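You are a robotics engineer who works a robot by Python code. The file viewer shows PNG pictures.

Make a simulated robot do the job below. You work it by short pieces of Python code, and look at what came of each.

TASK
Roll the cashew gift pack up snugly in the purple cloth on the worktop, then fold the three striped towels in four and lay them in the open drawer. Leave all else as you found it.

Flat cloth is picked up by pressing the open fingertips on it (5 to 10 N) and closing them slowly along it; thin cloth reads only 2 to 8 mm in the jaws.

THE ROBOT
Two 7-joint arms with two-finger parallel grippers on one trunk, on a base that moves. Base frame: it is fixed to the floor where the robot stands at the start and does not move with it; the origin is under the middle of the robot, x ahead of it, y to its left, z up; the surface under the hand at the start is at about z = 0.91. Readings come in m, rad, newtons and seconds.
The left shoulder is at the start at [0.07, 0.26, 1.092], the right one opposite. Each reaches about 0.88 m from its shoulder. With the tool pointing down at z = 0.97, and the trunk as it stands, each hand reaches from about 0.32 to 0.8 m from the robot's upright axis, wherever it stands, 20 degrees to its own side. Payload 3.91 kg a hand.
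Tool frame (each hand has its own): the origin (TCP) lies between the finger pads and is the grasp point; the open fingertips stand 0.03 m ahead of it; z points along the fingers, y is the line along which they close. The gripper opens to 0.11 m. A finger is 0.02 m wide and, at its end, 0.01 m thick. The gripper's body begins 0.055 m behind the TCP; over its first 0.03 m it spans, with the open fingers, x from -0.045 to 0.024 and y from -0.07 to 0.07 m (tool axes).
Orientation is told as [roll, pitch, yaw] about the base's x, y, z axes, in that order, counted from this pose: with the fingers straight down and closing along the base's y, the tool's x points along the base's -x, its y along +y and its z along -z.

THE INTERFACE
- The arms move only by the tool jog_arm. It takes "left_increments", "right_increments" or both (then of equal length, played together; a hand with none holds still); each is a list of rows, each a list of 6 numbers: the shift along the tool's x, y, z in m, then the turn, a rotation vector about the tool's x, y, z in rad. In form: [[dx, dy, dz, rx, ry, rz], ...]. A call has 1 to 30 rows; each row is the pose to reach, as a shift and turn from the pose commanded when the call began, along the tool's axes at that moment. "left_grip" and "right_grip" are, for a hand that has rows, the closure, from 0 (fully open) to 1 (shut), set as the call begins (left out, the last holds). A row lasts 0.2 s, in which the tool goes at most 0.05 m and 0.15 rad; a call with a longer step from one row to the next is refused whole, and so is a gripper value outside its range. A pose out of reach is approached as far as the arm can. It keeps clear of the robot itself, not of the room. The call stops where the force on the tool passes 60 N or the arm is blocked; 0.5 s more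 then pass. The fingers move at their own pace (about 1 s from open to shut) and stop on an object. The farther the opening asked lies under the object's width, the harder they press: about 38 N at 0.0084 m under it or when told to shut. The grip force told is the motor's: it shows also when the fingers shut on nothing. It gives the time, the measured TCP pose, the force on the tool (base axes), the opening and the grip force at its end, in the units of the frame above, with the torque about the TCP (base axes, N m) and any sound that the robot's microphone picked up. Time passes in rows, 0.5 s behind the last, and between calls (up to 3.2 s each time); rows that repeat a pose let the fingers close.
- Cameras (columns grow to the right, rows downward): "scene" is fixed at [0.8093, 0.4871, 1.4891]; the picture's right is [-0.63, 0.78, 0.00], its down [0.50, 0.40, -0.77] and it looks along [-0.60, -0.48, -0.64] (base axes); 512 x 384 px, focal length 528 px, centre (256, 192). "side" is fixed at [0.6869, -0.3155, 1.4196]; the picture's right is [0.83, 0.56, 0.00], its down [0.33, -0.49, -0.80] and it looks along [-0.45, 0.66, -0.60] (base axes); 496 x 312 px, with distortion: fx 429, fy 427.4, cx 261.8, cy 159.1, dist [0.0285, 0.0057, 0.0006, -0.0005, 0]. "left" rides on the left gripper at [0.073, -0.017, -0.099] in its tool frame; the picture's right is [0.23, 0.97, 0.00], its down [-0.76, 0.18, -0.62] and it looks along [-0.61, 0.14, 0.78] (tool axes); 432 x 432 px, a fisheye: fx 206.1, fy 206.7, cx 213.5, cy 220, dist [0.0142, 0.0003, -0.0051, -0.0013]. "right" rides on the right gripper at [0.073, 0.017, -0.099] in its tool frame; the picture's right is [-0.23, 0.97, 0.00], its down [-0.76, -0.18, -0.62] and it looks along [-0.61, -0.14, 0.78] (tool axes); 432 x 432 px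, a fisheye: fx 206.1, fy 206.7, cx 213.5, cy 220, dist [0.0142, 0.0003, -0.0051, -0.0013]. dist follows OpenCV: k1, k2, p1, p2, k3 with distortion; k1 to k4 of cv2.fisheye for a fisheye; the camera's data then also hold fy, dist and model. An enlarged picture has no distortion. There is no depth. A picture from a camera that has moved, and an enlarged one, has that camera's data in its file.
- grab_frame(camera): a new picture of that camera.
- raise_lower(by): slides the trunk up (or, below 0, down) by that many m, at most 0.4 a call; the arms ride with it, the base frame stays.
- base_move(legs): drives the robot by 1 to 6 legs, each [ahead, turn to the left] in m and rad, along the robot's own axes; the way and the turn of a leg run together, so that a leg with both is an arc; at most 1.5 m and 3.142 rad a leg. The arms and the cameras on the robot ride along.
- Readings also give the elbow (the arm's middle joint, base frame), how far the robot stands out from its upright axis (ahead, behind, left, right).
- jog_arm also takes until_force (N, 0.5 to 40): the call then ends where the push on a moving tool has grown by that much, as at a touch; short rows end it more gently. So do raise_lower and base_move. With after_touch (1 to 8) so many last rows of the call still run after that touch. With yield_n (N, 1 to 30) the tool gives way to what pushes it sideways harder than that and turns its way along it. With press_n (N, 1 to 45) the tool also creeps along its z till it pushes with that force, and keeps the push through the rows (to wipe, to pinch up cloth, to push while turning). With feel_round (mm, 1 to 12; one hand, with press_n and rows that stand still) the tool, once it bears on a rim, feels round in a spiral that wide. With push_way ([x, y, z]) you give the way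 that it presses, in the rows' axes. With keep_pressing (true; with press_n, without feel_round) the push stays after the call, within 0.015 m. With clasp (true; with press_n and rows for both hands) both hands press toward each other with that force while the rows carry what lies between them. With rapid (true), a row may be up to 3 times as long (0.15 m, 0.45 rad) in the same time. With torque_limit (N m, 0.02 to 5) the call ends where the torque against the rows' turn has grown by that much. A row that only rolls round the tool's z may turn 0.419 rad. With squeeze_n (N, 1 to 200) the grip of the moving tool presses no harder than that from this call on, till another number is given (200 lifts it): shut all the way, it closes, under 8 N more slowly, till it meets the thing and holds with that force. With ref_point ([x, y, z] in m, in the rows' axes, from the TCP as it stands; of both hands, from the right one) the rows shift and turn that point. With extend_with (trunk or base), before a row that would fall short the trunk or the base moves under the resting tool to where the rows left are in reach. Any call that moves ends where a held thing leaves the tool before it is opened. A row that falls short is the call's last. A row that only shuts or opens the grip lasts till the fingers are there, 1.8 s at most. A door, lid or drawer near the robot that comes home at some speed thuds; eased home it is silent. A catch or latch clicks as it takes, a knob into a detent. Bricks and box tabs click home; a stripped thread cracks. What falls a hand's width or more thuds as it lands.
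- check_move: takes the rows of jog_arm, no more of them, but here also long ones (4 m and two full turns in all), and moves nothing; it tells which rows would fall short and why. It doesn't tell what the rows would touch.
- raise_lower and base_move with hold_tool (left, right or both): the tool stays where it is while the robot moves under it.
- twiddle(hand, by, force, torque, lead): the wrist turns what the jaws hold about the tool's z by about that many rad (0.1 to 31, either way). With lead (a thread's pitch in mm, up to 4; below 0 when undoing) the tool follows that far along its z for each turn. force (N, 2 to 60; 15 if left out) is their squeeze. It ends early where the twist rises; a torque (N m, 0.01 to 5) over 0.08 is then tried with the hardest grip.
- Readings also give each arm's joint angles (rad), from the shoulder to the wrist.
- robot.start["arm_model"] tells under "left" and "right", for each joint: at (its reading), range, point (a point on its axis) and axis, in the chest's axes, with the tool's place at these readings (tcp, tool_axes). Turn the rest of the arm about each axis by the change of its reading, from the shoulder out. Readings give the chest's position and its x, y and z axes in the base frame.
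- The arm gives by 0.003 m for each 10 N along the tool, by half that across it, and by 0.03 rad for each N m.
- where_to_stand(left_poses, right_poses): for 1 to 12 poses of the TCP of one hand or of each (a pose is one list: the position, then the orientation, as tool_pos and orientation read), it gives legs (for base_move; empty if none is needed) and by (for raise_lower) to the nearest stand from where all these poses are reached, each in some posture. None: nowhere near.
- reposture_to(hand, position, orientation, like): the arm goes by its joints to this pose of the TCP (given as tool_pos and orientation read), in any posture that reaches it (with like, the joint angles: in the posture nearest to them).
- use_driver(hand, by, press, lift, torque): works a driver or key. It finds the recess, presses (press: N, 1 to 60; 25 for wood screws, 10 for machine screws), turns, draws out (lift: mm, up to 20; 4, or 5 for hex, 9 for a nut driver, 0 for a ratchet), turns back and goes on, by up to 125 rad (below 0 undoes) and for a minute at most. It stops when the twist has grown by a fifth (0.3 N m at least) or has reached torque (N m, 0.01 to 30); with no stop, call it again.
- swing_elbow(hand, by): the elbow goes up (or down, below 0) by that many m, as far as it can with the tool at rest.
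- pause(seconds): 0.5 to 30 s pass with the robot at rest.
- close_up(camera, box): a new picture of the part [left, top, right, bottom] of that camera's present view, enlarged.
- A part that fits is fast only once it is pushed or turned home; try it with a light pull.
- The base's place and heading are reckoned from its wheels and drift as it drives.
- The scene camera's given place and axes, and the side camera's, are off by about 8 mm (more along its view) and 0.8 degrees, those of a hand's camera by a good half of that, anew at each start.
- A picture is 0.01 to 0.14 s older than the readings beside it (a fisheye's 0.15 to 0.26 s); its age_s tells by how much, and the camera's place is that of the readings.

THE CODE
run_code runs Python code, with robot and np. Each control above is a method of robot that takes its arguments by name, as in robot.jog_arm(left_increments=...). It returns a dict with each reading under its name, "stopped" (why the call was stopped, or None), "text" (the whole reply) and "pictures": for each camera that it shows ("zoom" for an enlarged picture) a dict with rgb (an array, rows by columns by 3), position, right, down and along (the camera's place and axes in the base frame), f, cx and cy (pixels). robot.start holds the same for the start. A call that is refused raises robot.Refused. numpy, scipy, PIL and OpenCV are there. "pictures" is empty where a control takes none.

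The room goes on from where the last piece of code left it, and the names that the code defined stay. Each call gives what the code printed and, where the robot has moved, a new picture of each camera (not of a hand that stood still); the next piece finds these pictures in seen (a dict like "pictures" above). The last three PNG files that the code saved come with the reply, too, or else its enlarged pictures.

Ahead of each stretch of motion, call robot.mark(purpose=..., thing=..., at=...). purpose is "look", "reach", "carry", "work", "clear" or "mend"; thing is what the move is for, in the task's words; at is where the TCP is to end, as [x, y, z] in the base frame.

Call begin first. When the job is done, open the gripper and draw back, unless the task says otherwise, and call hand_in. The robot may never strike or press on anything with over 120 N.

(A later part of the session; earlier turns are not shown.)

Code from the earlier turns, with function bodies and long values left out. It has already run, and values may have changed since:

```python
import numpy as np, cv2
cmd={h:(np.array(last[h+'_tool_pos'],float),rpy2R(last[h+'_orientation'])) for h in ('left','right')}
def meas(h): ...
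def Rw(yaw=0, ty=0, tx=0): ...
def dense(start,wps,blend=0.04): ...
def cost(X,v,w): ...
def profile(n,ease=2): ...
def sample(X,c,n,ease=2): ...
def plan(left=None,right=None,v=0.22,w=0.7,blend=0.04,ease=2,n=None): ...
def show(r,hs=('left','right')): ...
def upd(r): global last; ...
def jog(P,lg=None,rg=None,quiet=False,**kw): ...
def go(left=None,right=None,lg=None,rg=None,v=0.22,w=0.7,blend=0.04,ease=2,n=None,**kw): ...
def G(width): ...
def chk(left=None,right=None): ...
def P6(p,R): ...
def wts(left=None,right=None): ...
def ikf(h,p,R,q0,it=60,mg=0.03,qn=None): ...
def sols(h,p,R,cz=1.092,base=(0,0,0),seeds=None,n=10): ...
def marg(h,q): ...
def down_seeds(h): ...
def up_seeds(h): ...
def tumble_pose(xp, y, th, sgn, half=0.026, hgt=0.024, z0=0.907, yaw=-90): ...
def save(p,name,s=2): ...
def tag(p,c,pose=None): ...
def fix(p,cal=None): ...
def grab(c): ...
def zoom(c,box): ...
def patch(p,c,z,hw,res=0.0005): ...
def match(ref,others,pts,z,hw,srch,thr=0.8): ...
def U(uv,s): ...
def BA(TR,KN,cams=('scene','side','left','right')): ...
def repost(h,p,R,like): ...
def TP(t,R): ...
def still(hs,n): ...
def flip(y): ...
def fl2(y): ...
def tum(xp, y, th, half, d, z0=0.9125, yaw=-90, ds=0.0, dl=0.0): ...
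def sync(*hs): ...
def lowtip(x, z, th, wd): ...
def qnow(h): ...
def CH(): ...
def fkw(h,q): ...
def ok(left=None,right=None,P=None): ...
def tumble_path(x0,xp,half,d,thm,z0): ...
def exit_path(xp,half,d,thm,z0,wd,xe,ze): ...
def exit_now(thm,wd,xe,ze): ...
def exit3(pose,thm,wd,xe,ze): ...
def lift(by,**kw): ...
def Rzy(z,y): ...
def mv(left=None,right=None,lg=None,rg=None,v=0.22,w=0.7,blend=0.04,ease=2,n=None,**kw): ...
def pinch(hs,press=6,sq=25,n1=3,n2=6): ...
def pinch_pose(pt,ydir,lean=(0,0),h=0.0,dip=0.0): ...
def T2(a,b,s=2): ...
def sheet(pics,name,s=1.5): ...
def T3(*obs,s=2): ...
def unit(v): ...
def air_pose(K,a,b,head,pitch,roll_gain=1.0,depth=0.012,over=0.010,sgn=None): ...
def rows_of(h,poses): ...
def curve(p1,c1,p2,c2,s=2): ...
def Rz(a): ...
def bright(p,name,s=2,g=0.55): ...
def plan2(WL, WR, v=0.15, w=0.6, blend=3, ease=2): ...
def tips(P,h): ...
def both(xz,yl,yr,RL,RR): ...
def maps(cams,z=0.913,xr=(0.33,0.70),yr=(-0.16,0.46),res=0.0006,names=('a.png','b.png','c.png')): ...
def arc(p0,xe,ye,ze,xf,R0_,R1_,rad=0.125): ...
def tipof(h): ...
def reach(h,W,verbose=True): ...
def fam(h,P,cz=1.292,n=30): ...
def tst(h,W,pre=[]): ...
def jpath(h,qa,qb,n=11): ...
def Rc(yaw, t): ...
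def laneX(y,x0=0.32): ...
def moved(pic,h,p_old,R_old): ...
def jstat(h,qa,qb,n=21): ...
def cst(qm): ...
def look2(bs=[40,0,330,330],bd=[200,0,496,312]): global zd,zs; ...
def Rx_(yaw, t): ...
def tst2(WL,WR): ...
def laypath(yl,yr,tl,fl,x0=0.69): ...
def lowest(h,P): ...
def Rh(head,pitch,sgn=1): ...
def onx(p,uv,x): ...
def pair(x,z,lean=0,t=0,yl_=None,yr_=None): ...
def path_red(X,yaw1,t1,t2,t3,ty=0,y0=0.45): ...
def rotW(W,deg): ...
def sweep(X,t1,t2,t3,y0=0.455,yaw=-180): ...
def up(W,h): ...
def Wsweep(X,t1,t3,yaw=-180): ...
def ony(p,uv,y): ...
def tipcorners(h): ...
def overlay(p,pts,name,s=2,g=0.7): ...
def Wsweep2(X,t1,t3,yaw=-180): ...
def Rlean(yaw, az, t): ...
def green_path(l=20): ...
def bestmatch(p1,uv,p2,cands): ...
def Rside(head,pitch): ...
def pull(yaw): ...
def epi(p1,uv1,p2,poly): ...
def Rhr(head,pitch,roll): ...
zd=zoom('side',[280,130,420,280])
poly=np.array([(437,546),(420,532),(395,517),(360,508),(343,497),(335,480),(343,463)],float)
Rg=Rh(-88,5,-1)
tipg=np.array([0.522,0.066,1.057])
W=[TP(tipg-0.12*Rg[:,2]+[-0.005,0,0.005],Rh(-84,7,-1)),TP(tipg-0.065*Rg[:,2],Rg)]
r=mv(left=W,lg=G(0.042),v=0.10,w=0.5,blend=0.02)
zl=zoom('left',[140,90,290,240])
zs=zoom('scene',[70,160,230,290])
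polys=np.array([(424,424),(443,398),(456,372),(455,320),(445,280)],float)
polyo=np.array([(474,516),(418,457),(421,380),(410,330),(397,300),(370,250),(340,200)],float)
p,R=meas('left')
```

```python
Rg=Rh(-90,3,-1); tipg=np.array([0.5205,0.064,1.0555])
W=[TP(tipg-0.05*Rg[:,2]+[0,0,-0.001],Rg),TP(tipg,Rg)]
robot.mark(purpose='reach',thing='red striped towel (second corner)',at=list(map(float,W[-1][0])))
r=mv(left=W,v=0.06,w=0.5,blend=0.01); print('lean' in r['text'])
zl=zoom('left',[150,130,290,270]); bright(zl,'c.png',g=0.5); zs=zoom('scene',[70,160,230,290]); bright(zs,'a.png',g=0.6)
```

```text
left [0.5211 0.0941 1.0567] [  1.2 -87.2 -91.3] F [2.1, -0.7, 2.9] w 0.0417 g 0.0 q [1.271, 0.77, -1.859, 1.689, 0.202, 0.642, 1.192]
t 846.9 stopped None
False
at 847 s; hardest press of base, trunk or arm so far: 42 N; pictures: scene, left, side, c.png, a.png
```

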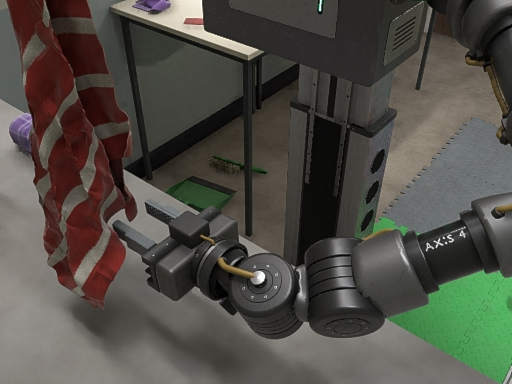

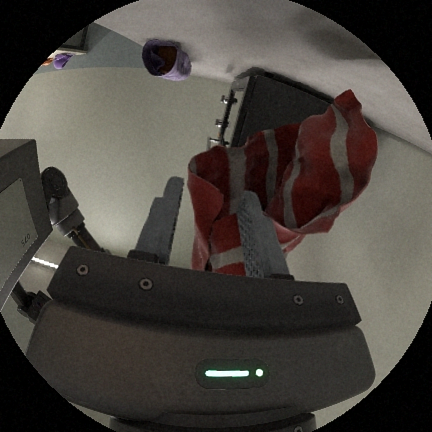

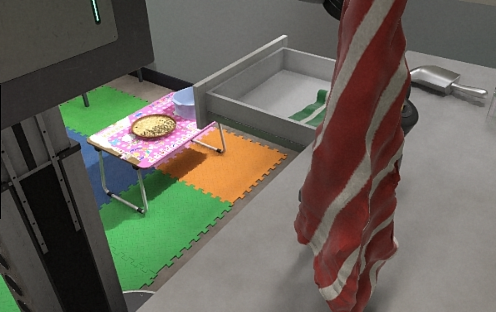

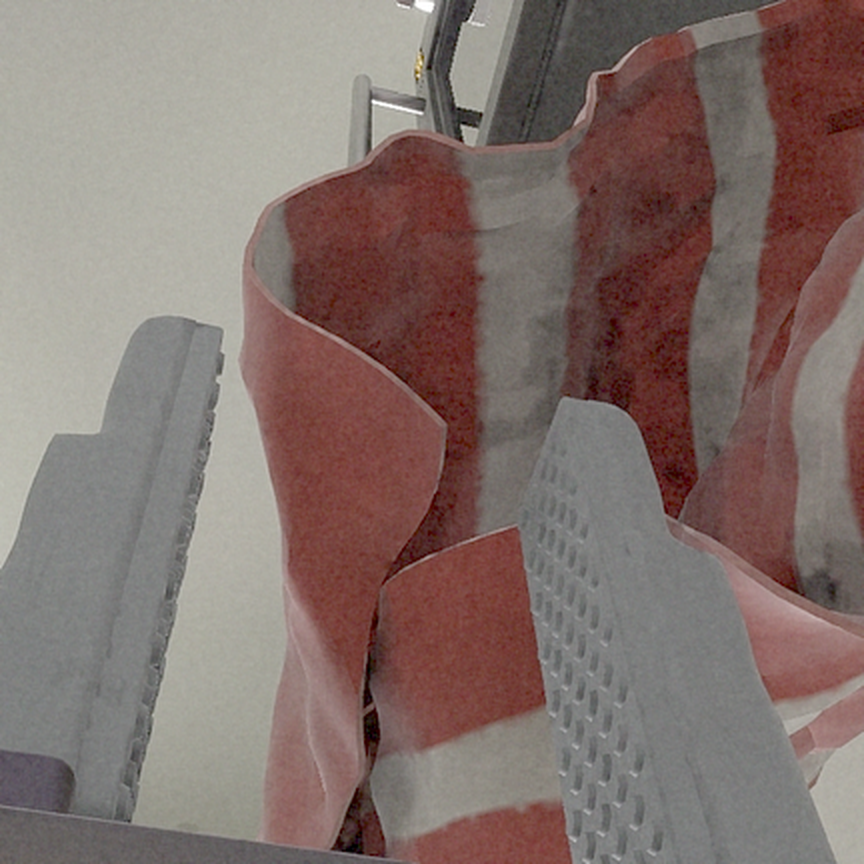

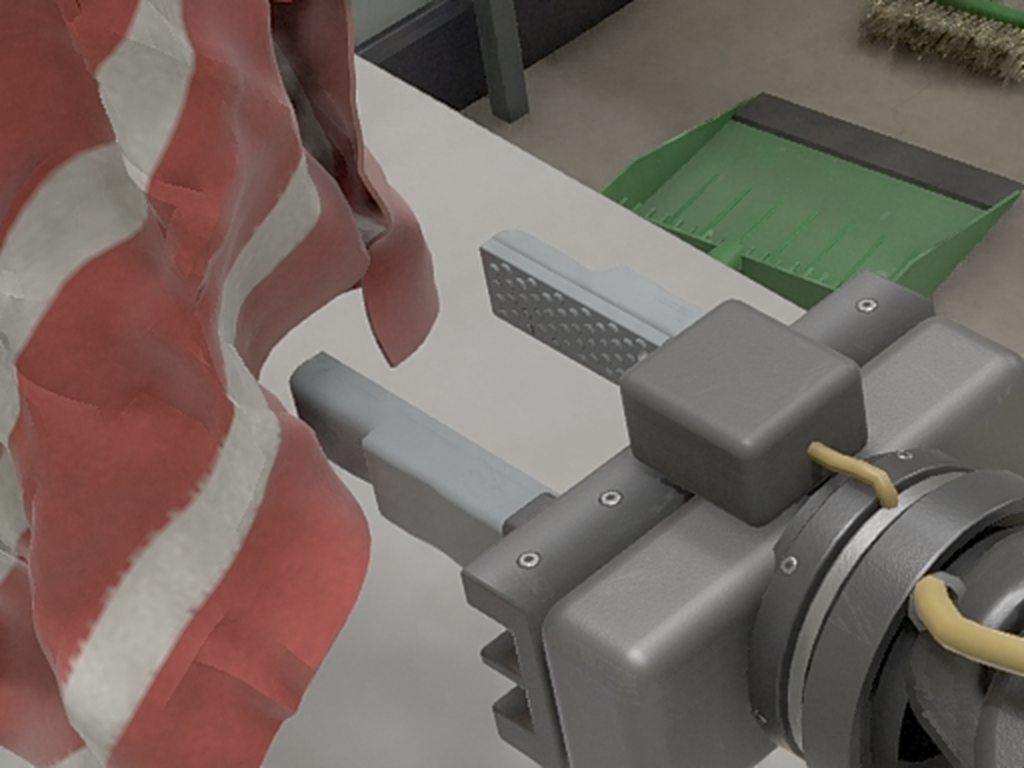

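```python
zl=zoom('left',[150,130,290,270]); bright(zl,'c.png',g=0.5); zs=zoom('scene',[70,160,230,290]); bright(zs,'a.png',g=0.6)
```

```text
at 847 s; hardest press of base, trunk or arm so far: 42 N; pictures: c.png, a.png
```

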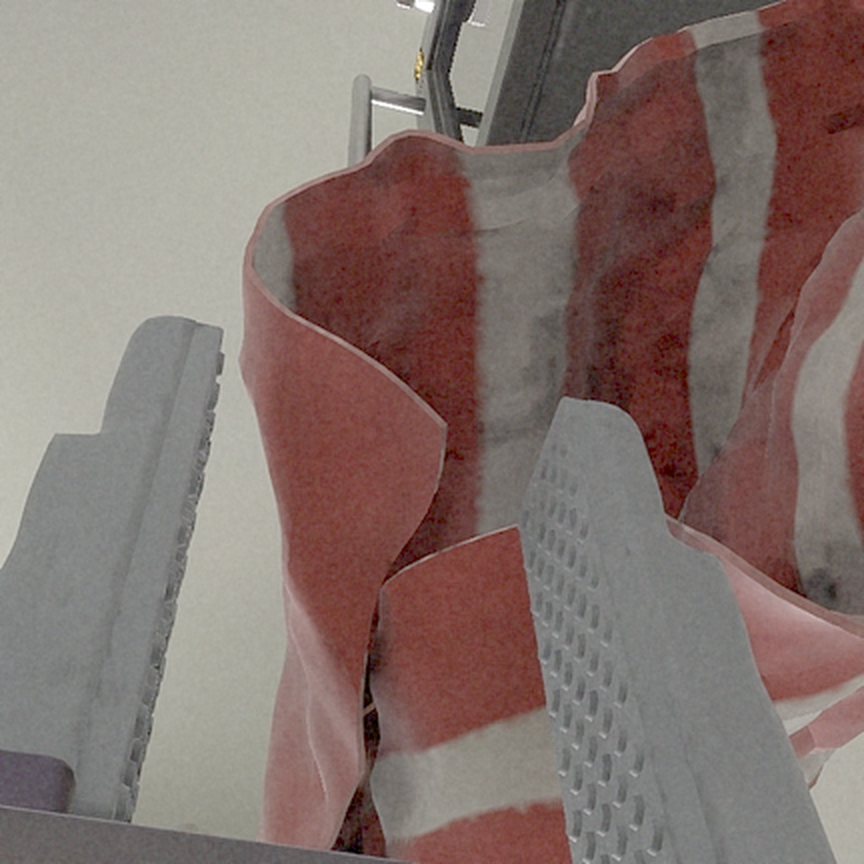

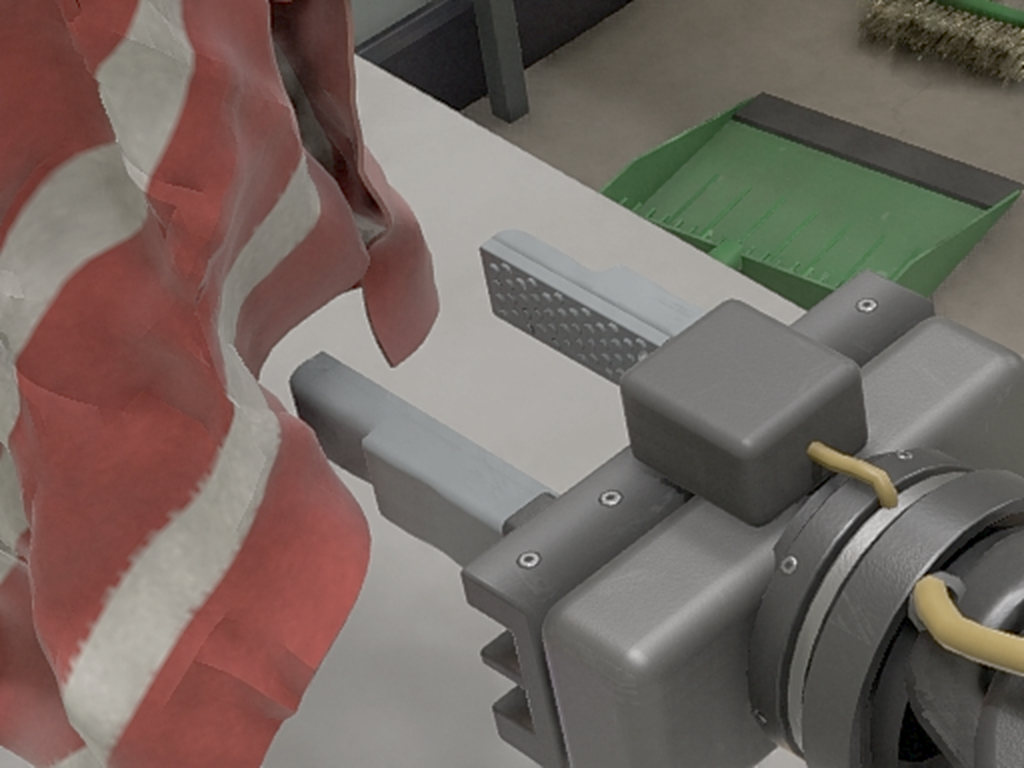

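```python
p,R=meas('left'); tipp=p+0.03*R[:,2]
K=T3((zs,(391,367)),(zl,(445,427))); print('tool',(R.T@(K-tipp)).round(4))
polys=np.array([(391,367),(420,345),(438,315),(436,270),(425,235)],float)
for uv in [(365,355),(290,310),(252,275)]: print('hem',uv,[(o[-1],(R.T@(o[-1]-tipp)).round(4)) for o in epi(zl,uv,zs,polys)])
polye=np.array([(391,367),(372,325),(362,290),(368,250),(388,222),(362,180),(355,100)],float)
for uv in [(435,495),(385,580),(365,680)]: print('edge',uv,[(o[-1],(R.T@(o[-1]-tipp)).round(4)) for o in epi(zl,uv,zs,polye)])
polyo=np.array([(258,376),(280,340),(320,308),(360,286),(368,255)],float)
for uv in [(390,580),(450,548),(518,525)]: print('other',uv,[(o[-1],(R.T@(o[-1]-tipp)).round(4)) for o in epi(zl,uv,zs,polyo)])
print(R.round(2))
```

```text
[0.5286 0.0672 1.0519] [0.0001 0.0001]
tool [ 0.0035  0.0075 -0.0029]
hem (365, 355) [(array([0.5173, 0.0621, 1.0469]), array([ 0.0082, -0.0038,  0.0024])), (array([0.5172, 0.0622, 1.0469]), array([ 0.0082, -0.0039,  0.0023])), (array([0.5141, 0.0612, 1.0493]), array([ 0.0058, -0.007 ,  0.0032]))]
hem (290, 310) [(array([0.5073, 0.0565, 1.0455]), array([ 0.0093, -0.0138,  0.0081])), (array([0.5045, 0.0501, 1.05  ]), array([ 0.0045, -0.0166,  0.0143]))]
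hem (252, 275) [(array([0.5018, 0.0499, 1.0447]), array([ 0.0098, -0.0193,  0.0148])), (array([0.5003, 0.0466, 1.0469]), array([ 0.0074, -0.0208,  0.0179]))]
edge (435, 495) [(array([0.5299, 0.0659, 1.0628]), array([-0.0075,  0.0088, -0.0021])), (array([0.5299, 0.0651, 1.0634]), array([-0.0081,  0.0088, -0.0014])), (array([0.5292, 0.06  , 1.0677]), array([-0.0126,  0.0082,  0.0035]))]
edge (385, 580) [(array([0.5268, 0.0638, 1.0793]), array([-0.024 ,  0.0058, -0.0008])), (array([0.5264, 0.0631, 1.0802]), array([-0.025 ,  0.0054, -0.0002]))]
edge (365, 680) [(array([0.5266, 0.0715, 1.0914]), array([-0.0358,  0.0056, -0.0091])), (array([0.526 , 0.0714, 1.0919]), array([-0.0363,  0.005 , -0.009 ])), (array([0.5264, 0.0644, 1.0988]), array([-0.0435,  0.0054, -0.0024]))]
other (390, 580) [(array([0.5275, 0.0642, 1.0788]), array([-0.0235,  0.0065, -0.0012]))]
other (450, 548) [(array([0.5348, 0.0625, 1.073 ]), array([-0.0178,  0.0138,  0.0008])), (array([0.5323, 0.0641, 1.0731]), array([-0.0178,  0.0113, -0.0008]))]
other (518, 525) [(array([0.5439, 0.0592, 1.0694]), array([-0.0144,  0.0229,  0.0042])), (array([0.5409, 0.0605, 1.0701]), array([-0.015 ,  0.0199,  0.0029]))]
[[ 0.    1.   -0.  ]
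 [ 0.05 -0.   -1.  ]
 [-1.    0.   -0.05]]
at 847 s; hardest press of base, trunk or arm so far: 42 N; pictures: none, as the robot has not moved
```

```python
W=[TP((0.5135,0.058,1.0545),Rg),TP((0.5125,0.043,1.0545),Rg)]
robot.mark(purpose='reach',thing='red striped towel (second corner)',at=list(map(float,W[-1][0])))
r=mv(left=W,v=0.04,w=0.5,blend=0.005)
zl=zoom('left',[150,130,290,270]); bright(zl,'c.png',g=0.5); zs=zoom('scene',[70,160,230,290]); bright(zs,'a.png',g=0.6)
```

```text
left [0.5128 0.073  1.0551] [  0.8 -87.2 -90.8] F [2.0, -0.4, 3.1] w 0.0417 g 0.1 q [1.26, 0.742, -1.854, 1.721, 0.195, 0.581, 1.178]
t 848.3 stopped None
at 849 s; hardest press of base, trunk or arm so far: 42 N; pictures: scene, left, side, c.png, a.png
```

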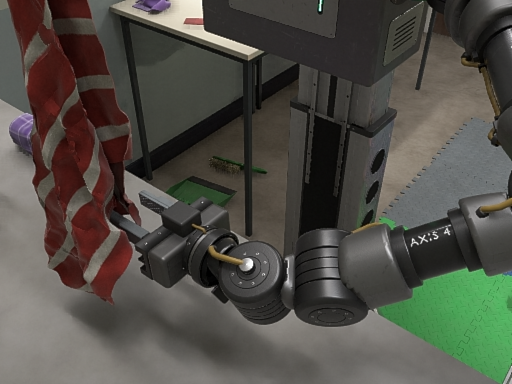

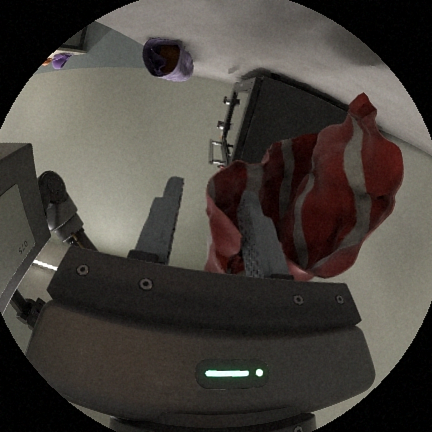

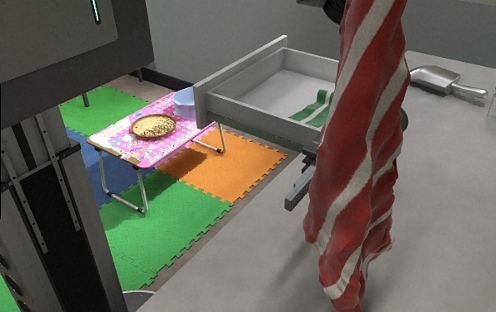

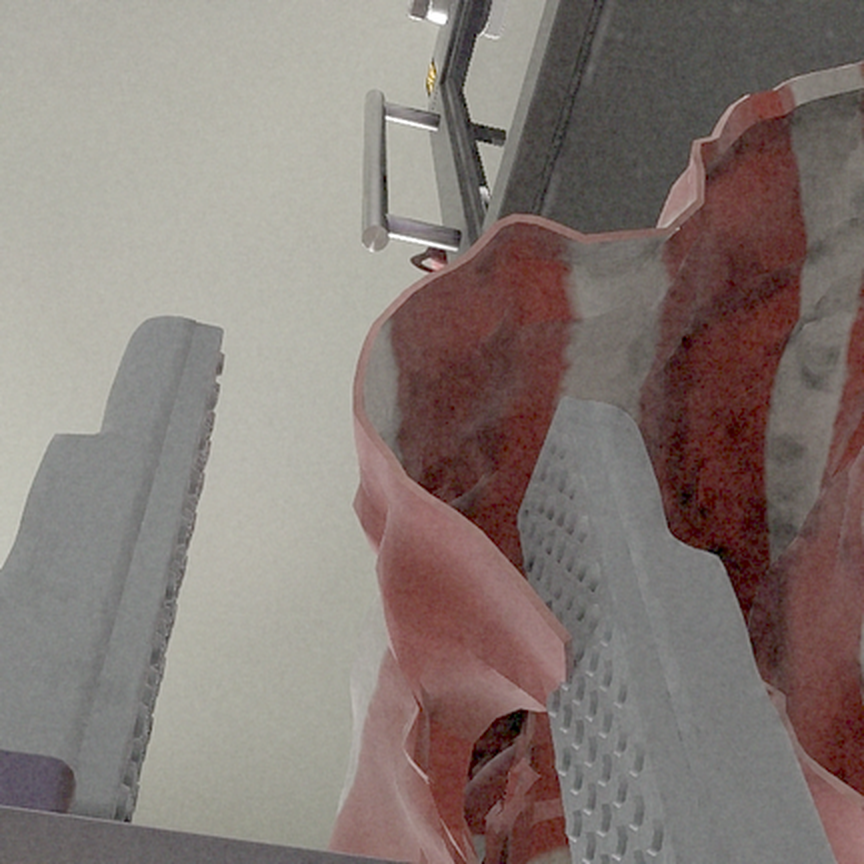

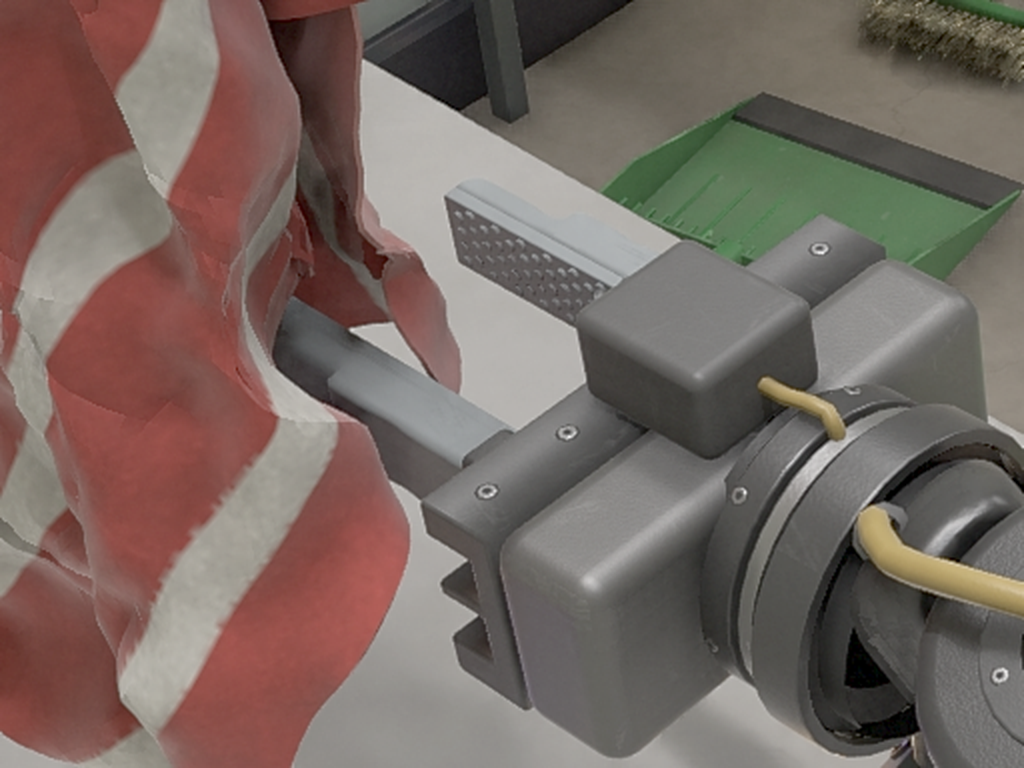

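```python
p,R=meas('left'); tipp=p+0.03*R[:,2]
K=onx(zl,U((571,640),2),tipp[0]+0.0205); print(K,'tool',(R.T@(K-tipp)).round(4))
polys=np.array([(455,395),(461,350),(445,300),(415,255)],float)
for uv in [(500,555),(455,510),(410,480),(375,440)]: print('hem',uv,[(o[-1],(R.T@(o[-1]-tipp)).round(4)) for o in epi(zl,uv,zs,polys)])
zl2=zoom('left',[150,130,290,270]); bright(zl2,'c.png',g=0.5)
```

```text
[0.5333 0.0787 1.0548] tool [ 0.0006  0.0205 -0.0356]
hem (500, 555) [(array([0.5226, 0.0789, 1.0458]), array([ 0.0096,  0.0098, -0.0354]))]
hem (455, 510) [(array([0.5181, 0.0744, 1.0442]), array([ 0.011 ,  0.0053, -0.0309])), (array([0.5164, 0.0717, 1.0474]), array([ 0.0076,  0.0036, -0.0283]))]
hem (410, 480) [(array([0.5136, 0.0702, 1.0442]), array([ 0.0108,  0.0008, -0.0267])), (array([0.5129, 0.0691, 1.0454]), array([ 0.0095,  0.0001, -0.0256])), (array([0.5118, 0.0612, 1.0518]), array([ 0.0027, -0.001 , -0.0181]))]
hem (375, 440) [(array([0.5097, 0.066 , 1.0427]), array([ 0.012 , -0.0031, -0.0224])), (array([0.5083, 0.0579, 1.0487]), array([ 0.0057, -0.0045, -0.0146]))]
at 849 s; hardest press of base, trunk or arm so far: 42 N; pictures: c.png
```

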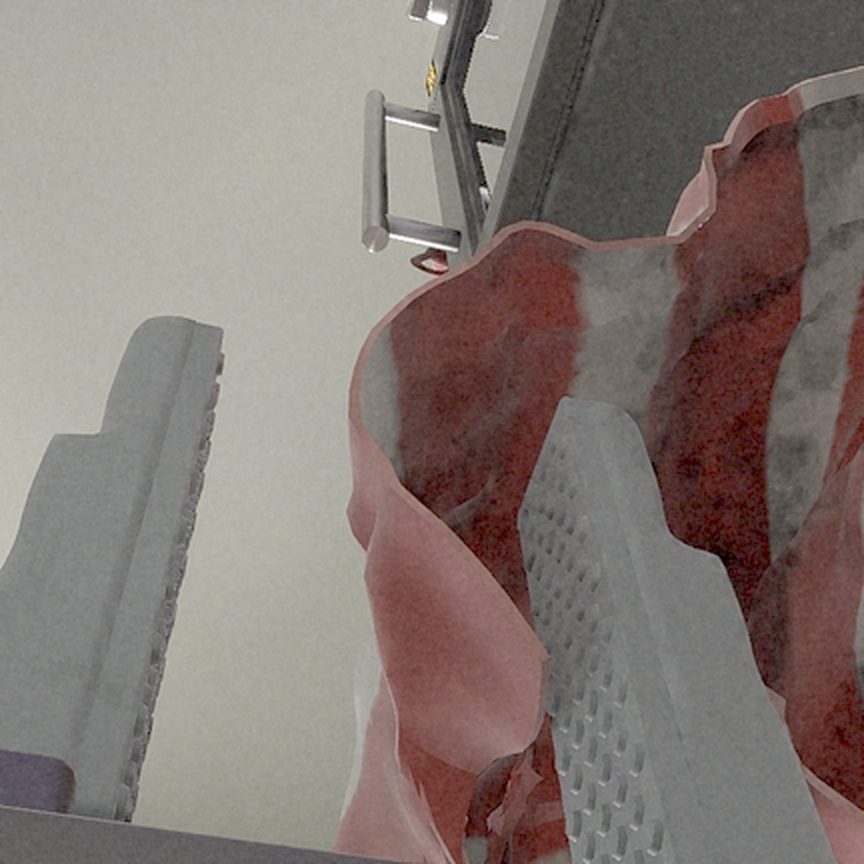

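```python
W=[TP((0.511,0.061,1.0555),Rh(-93,3,-1))]
robot.mark(purpose='reach',thing='red striped towel (second corner)',at=list(map(float,W[-1][0])))
r=mv(left=W,lg=G(0.022),v=0.05,ease=1)
zl=zoom('left',[160,150,280,270]); bright(zl,'c.png',g=0.5); zs=zoom('scene',[70,160,230,290]); bright(zs,'a.png',g=0.6)
```

```text
left [0.5128 0.091  1.0563] [  0.9 -87.2 -93.9] F [1.7, -0.7, 2.8] w 0.0216 g 0.1 q [1.272, 0.763, -1.855, 1.686, 0.176, 0.686, 1.18]
t 849.6 stopped None
at 850 s; hardest press of base, trunk or arm so far: 42 N; pictures: scene, left, side, c.png, a.png
```

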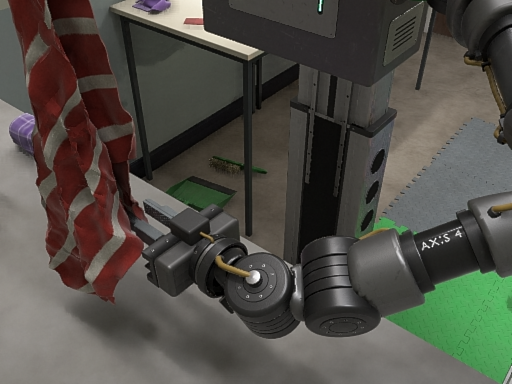

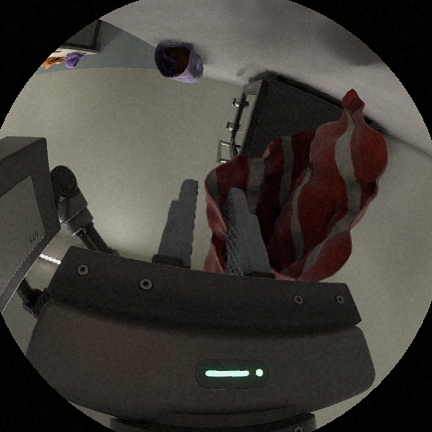

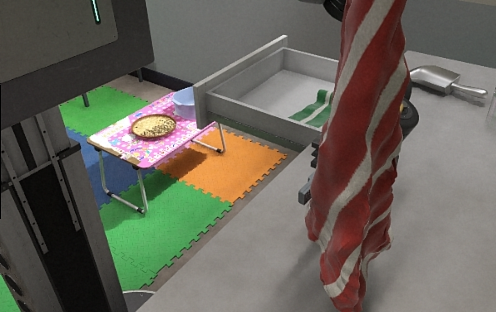

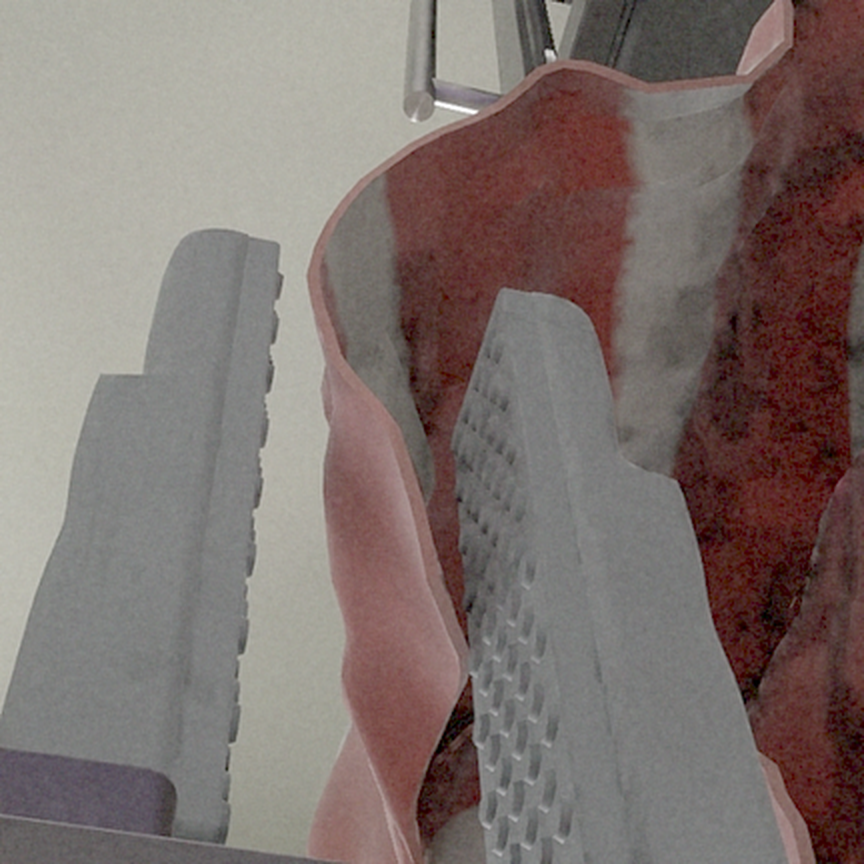

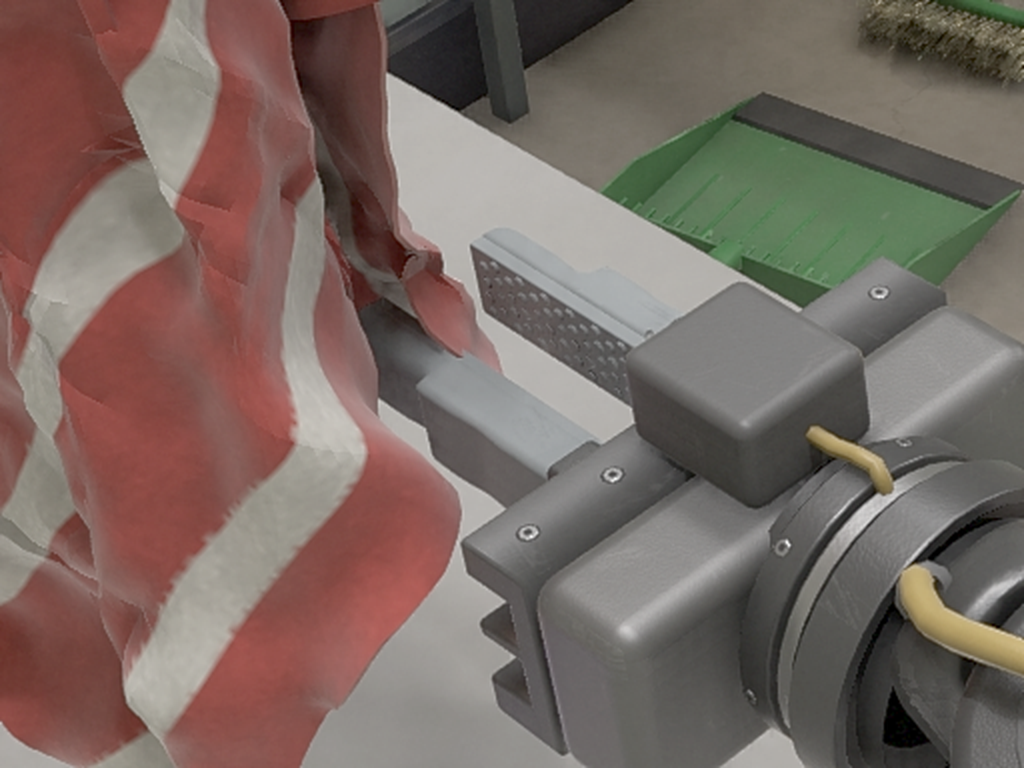

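```python
r=jog(still(['left'],3),lg=1.0,squeeze_n=30)
zl=zoom('left',[160,150,280,270]); bright(zl,'c.png',g=0.5); zs=zoom('scene',[70,160,230,290]); bright(zs,'a.png',g=0.6)
print(np.linalg.norm(tipof('left')-tipof('right')))
```

```text
left [0.5132 0.0909 1.0567] [  0.8 -87.3 -93.7] F [1.7, -0.9, 2.9] w 0.0019 g 38.0 q [1.272, 0.761, -1.854, 1.684, 0.176, 0.686, 1.18]
t 852.5 stopped None
0.39073296507975935
at 853 s; hardest press of base, trunk or arm so far: 42 N; pictures: scene, left, side, c.png, a.png
```

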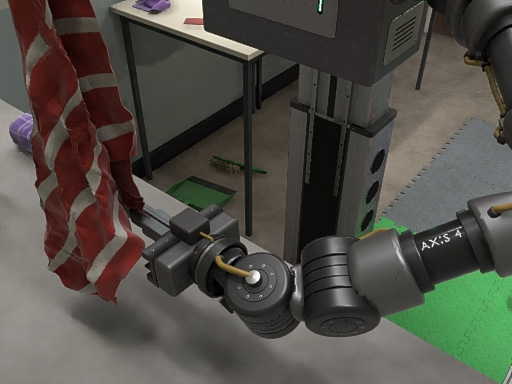

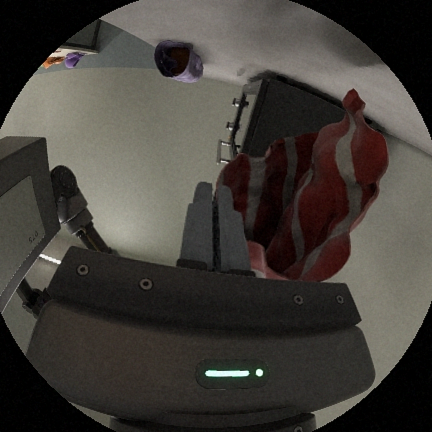

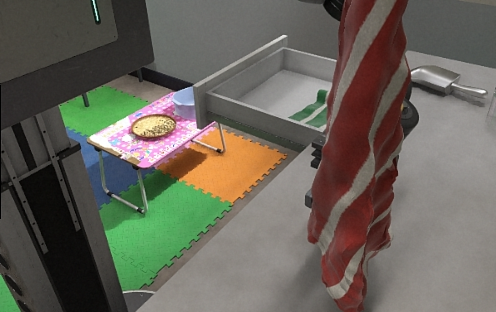

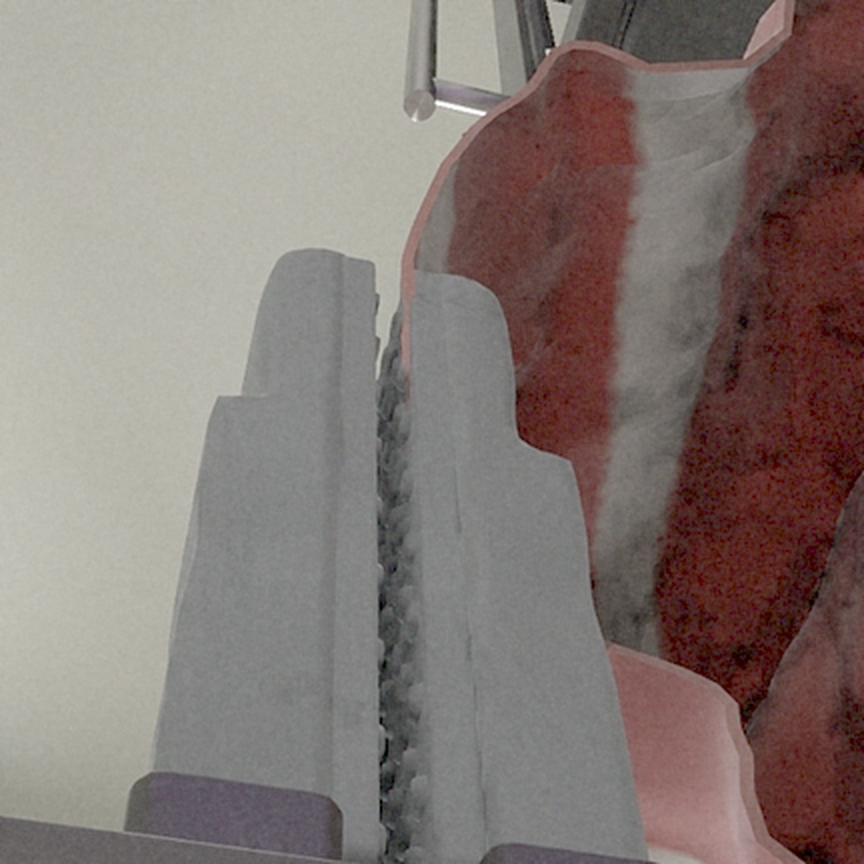

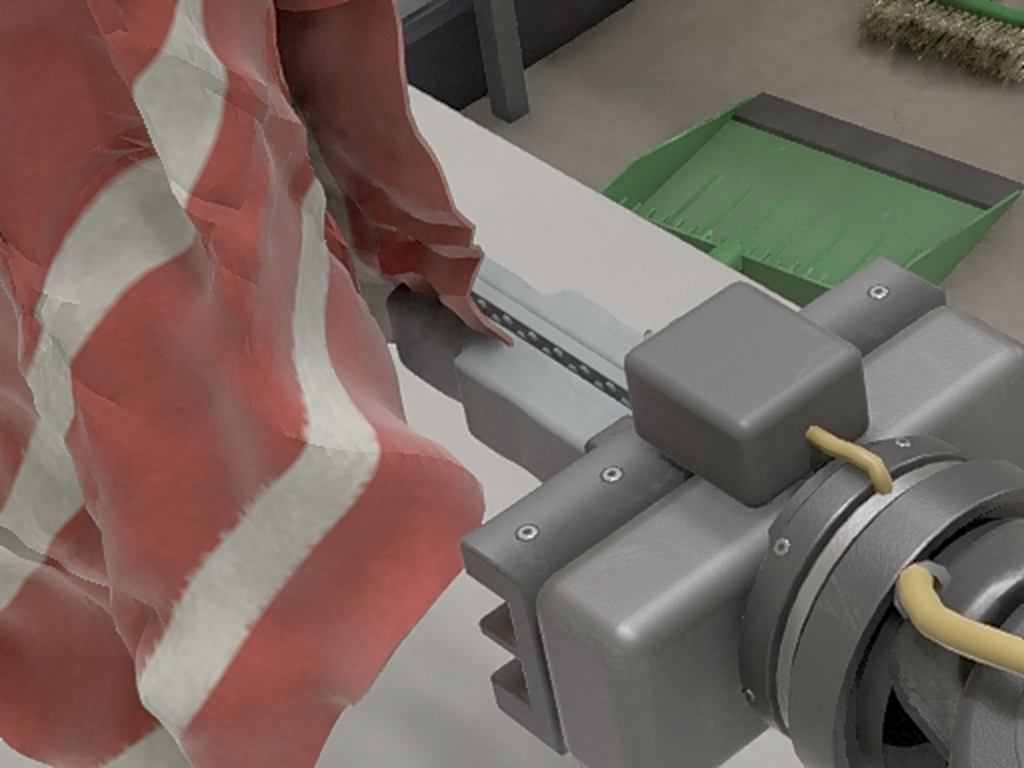

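```python
WR=[TP((0.535,0.03,1.44),Rw(320,0,24)),TP((0.525,0.01,1.43),Rw(260,0,24)),TP((0.505,-0.015,1.41),Rw(200,0,22)),TP((0.48,-0.04,1.36),Rw(145,0,18)),TP((0.46,-0.068,1.28),Rw(90,0,10))]
WL=[TP((0.505,0.11,1.09),Rh(-92,12,-1)),TP((0.495,0.17,1.125),Rh(-90,25,-1)),TP((0.485,0.225,1.165),Rh(-90,42,-1)),TP((0.47,0.275,1.22),Rh(-90,60,-1)),TP((0.46,0.32,1.28),Rw(-90,0,-10))]
P=plan2(WL,WR,v=0.14,w=0.68,blend=3); print(len(P['left']))
if ok(P=P):
    robot.mark(purpose='work',thing='red striped towel (spread by two corners)',at=list(map(float,WL[-1][0])))
    r=jog(P); print('lean' in r['text'])
    look2([0,0,400,384],[100,0,496,312])
```

```text
40
left [0.4605 0.3246 1.309 ] [ -0.1 -10.  -90.1] F [0.8, -0.4, 0.2] w 0.0019 g 38.0 q [2.587, 0.73, -2.194, 1.819, -1.372, 0.819, 0.981]
right [ 0.46   -0.0725  1.3095] [-0.1 -9.9 90. ] F [0.1, -0.3, 0.1] w 0.0019 g 38.4 q [2.36, 0.295, -1.777, 1.772, -1.227, 0.75, 1.602]
t 861.8 stopped None
False
at 862 s; hardest press of base, trunk or arm so far: 42 N; pictures: scene, right, left, side, a.png, b.png
```

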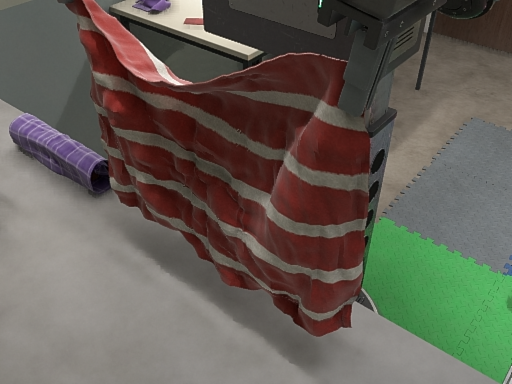

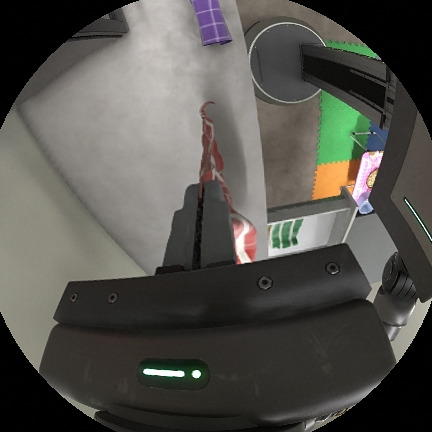

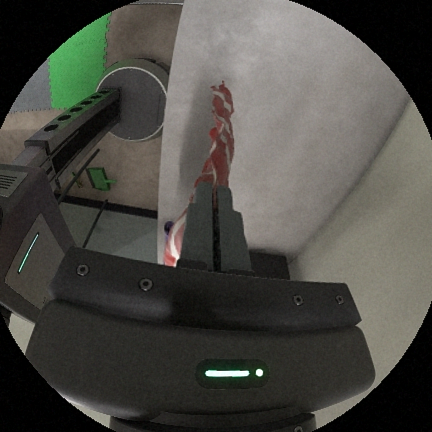

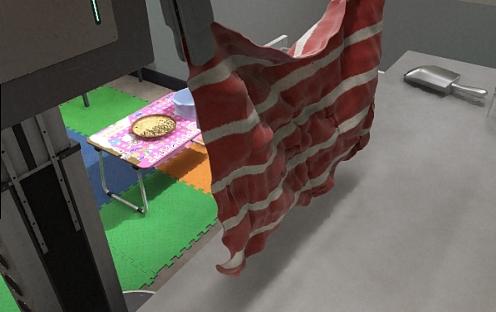

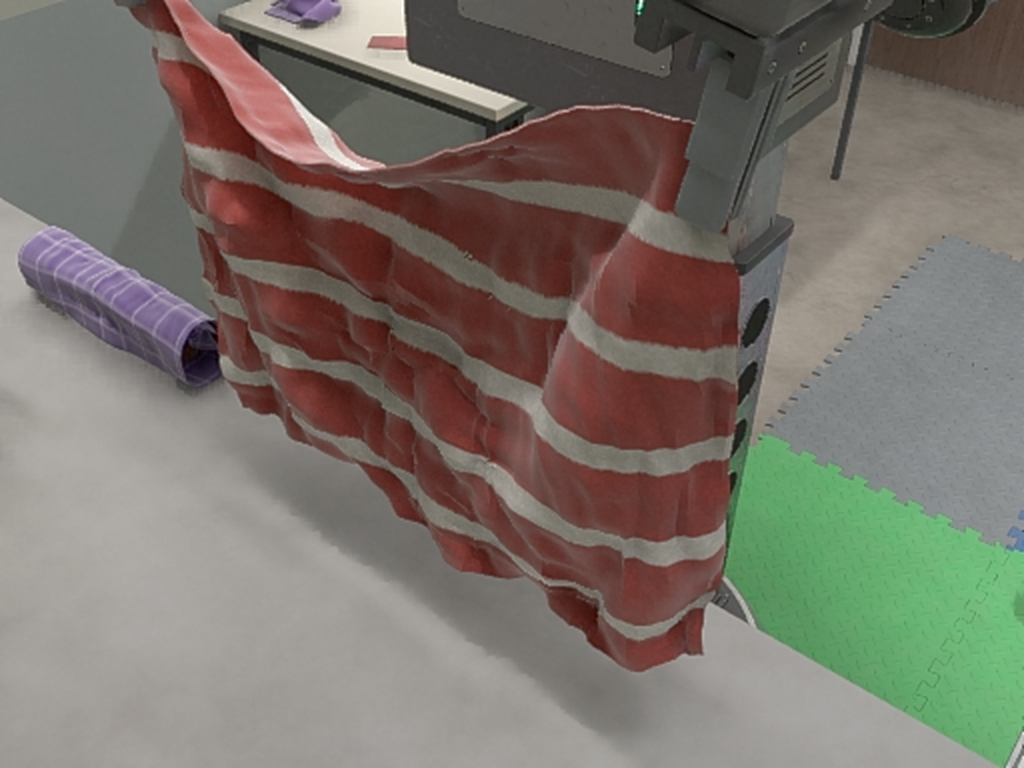

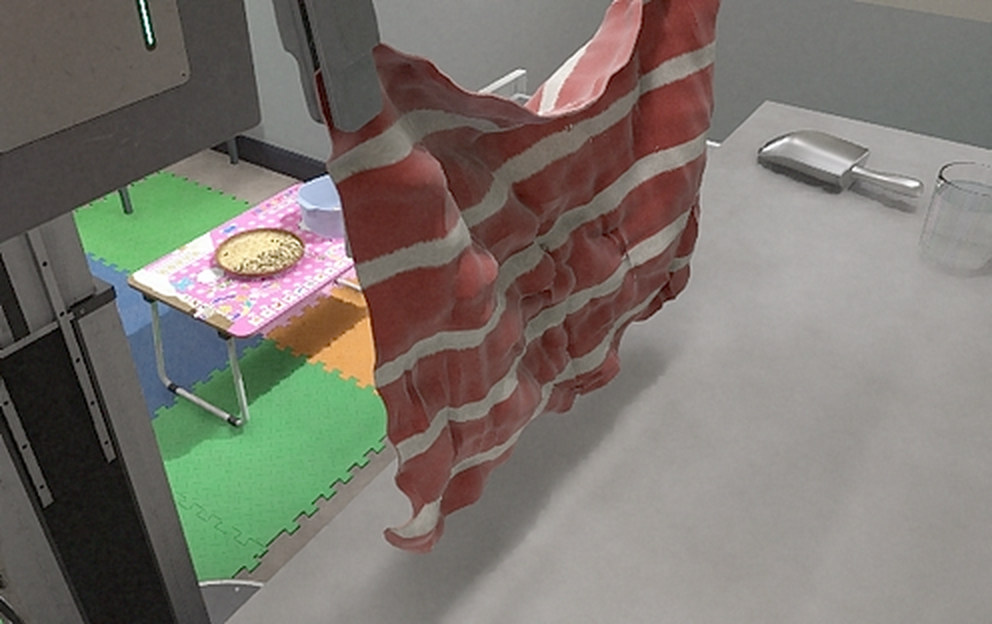

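```python
c1=[(693,123),(650,112),(600,106),(550,122),(480,150),(420,168),(360,170),(300,160),(260,130),(225,92),(190,50),(168,15)]
c2=[(640,0),(636,30),(622,70),(590,100),(545,116),(510,105),(465,92),(440,68),(405,53),(378,43)]
poly=np.array(c2,float); Ps=[]
for uv in c1:
    o=epi(zs,uv,zd,poly); print(uv,[x[-1] for x in o],o[0][0])
print(onx(zs,U((693,123),2),0.46),onx(zd,U((378,43),2),0.46),onx(zd,U((317,73),2),0.46))
```

```text
(693, 123) [array([0.2503, 0.1935, 1.1992])] 0.0024
(650, 112) [array([0.2688, 0.1723, 1.2079])] 0.0018
(600, 106) [array([0.2918, 0.1502, 1.2157])] 0.0
(550, 122) [array([0.3305, 0.1403, 1.2167]), array([0.3248, 0.1372, 1.2169])] 0.0001
(480, 150) [array([0.4614, 0.1948, 1.2663]), array([0.3777, 0.1244, 1.2119])] 0.002
(420, 168) [array([0.4739, 0.1678, 1.2549]), array([0.4189, 0.1146, 1.2141])] 0.0001
(360, 170) [array([0.4837, 0.1355, 1.2471]), array([0.4827, 0.1334, 1.2446]), array([0.4505, 0.0991, 1.2208])] 0.0
(300, 160) [array([0.4856, 0.0924, 1.2394]), array([0.4699, 0.0751, 1.2299])] 0.0002
(260, 130) [array([0.5044, 0.0876, 1.2621]), array([0.5043, 0.0873, 1.2618]), array([0.4793, 0.0543, 1.2421])] 0.0
(225, 92) [array([0.5131, 0.0766, 1.2823]), array([0.478 , 0.0272, 1.2558]), array([0.4766, 0.026 , 1.2559])] 0.0001
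(190, 50) [array([0.5197, 0.0641, 1.3022]), array([ 0.4744, -0.0029,  1.2707]), array([ 0.4722, -0.0051,  1.2708])] 0.0
(168, 15) [array([ 0.472 , -0.0207,  1.2854]), array([ 0.4708, -0.0216,  1.2862])] 0.0
[0.46   0.3057 1.3154] [ 0.46   -0.0491  1.3034] [ 0.46   -0.0844  1.3018]
at 862 s; hardest press of base, trunk or arm so far: 42 N; pictures: none, as the robot has not moved
```

```python
yl,yr=0.350,-0.080
pts=[(0.308,1.26,-5.6,4),(0.303,1.15,-8,3),(0.42,1.135,-8,2),(0.50,1.10,-5.6,2),(0.58,1.065,-5,2),(0.655,1.045,0,2)]
WL=[pair(*p)[0] for p in pts]; WR=[pair(*p)[1] for p in pts]
P=plan2(WL,WR,v=0.14,w=0.6,blend=2)
if ok(P=P):
    robot.mark(purpose='work',thing='red striped towel (lay it flat)',at=list(map(float,WL[-1][0])))
    r=jog(P); print('lean' in r['text'])
    M=maps(['left','right','side'],z=0.913,xr=(0.33,0.72),yr=(-0.16,0.42),res=0.0006)
```

```text
left [0.6554 0.351  1.0747] [ -0.1  -1.8 -90.2] F [0.5, -0.5, 0.8] w 0.0019 g 38.2 q [1.902, 0.41, -2.306, 1.037, -1.173, 0.585, 0.625]
right [ 0.6556 -0.0803  1.0748] [ 0.1 -2.2 89.9] F [-0.2, -0.3, -0.2] w 0.0019 g 38.0 q [1.869, -0.072, -2.253, 0.929, -1.117, 0.67, 1.063]
t 868.5 stopped None
False
at 869 s; hardest press of base, trunk or arm so far: 42 N; pictures: scene, right, left, side, a.png, b.png, c.png
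```

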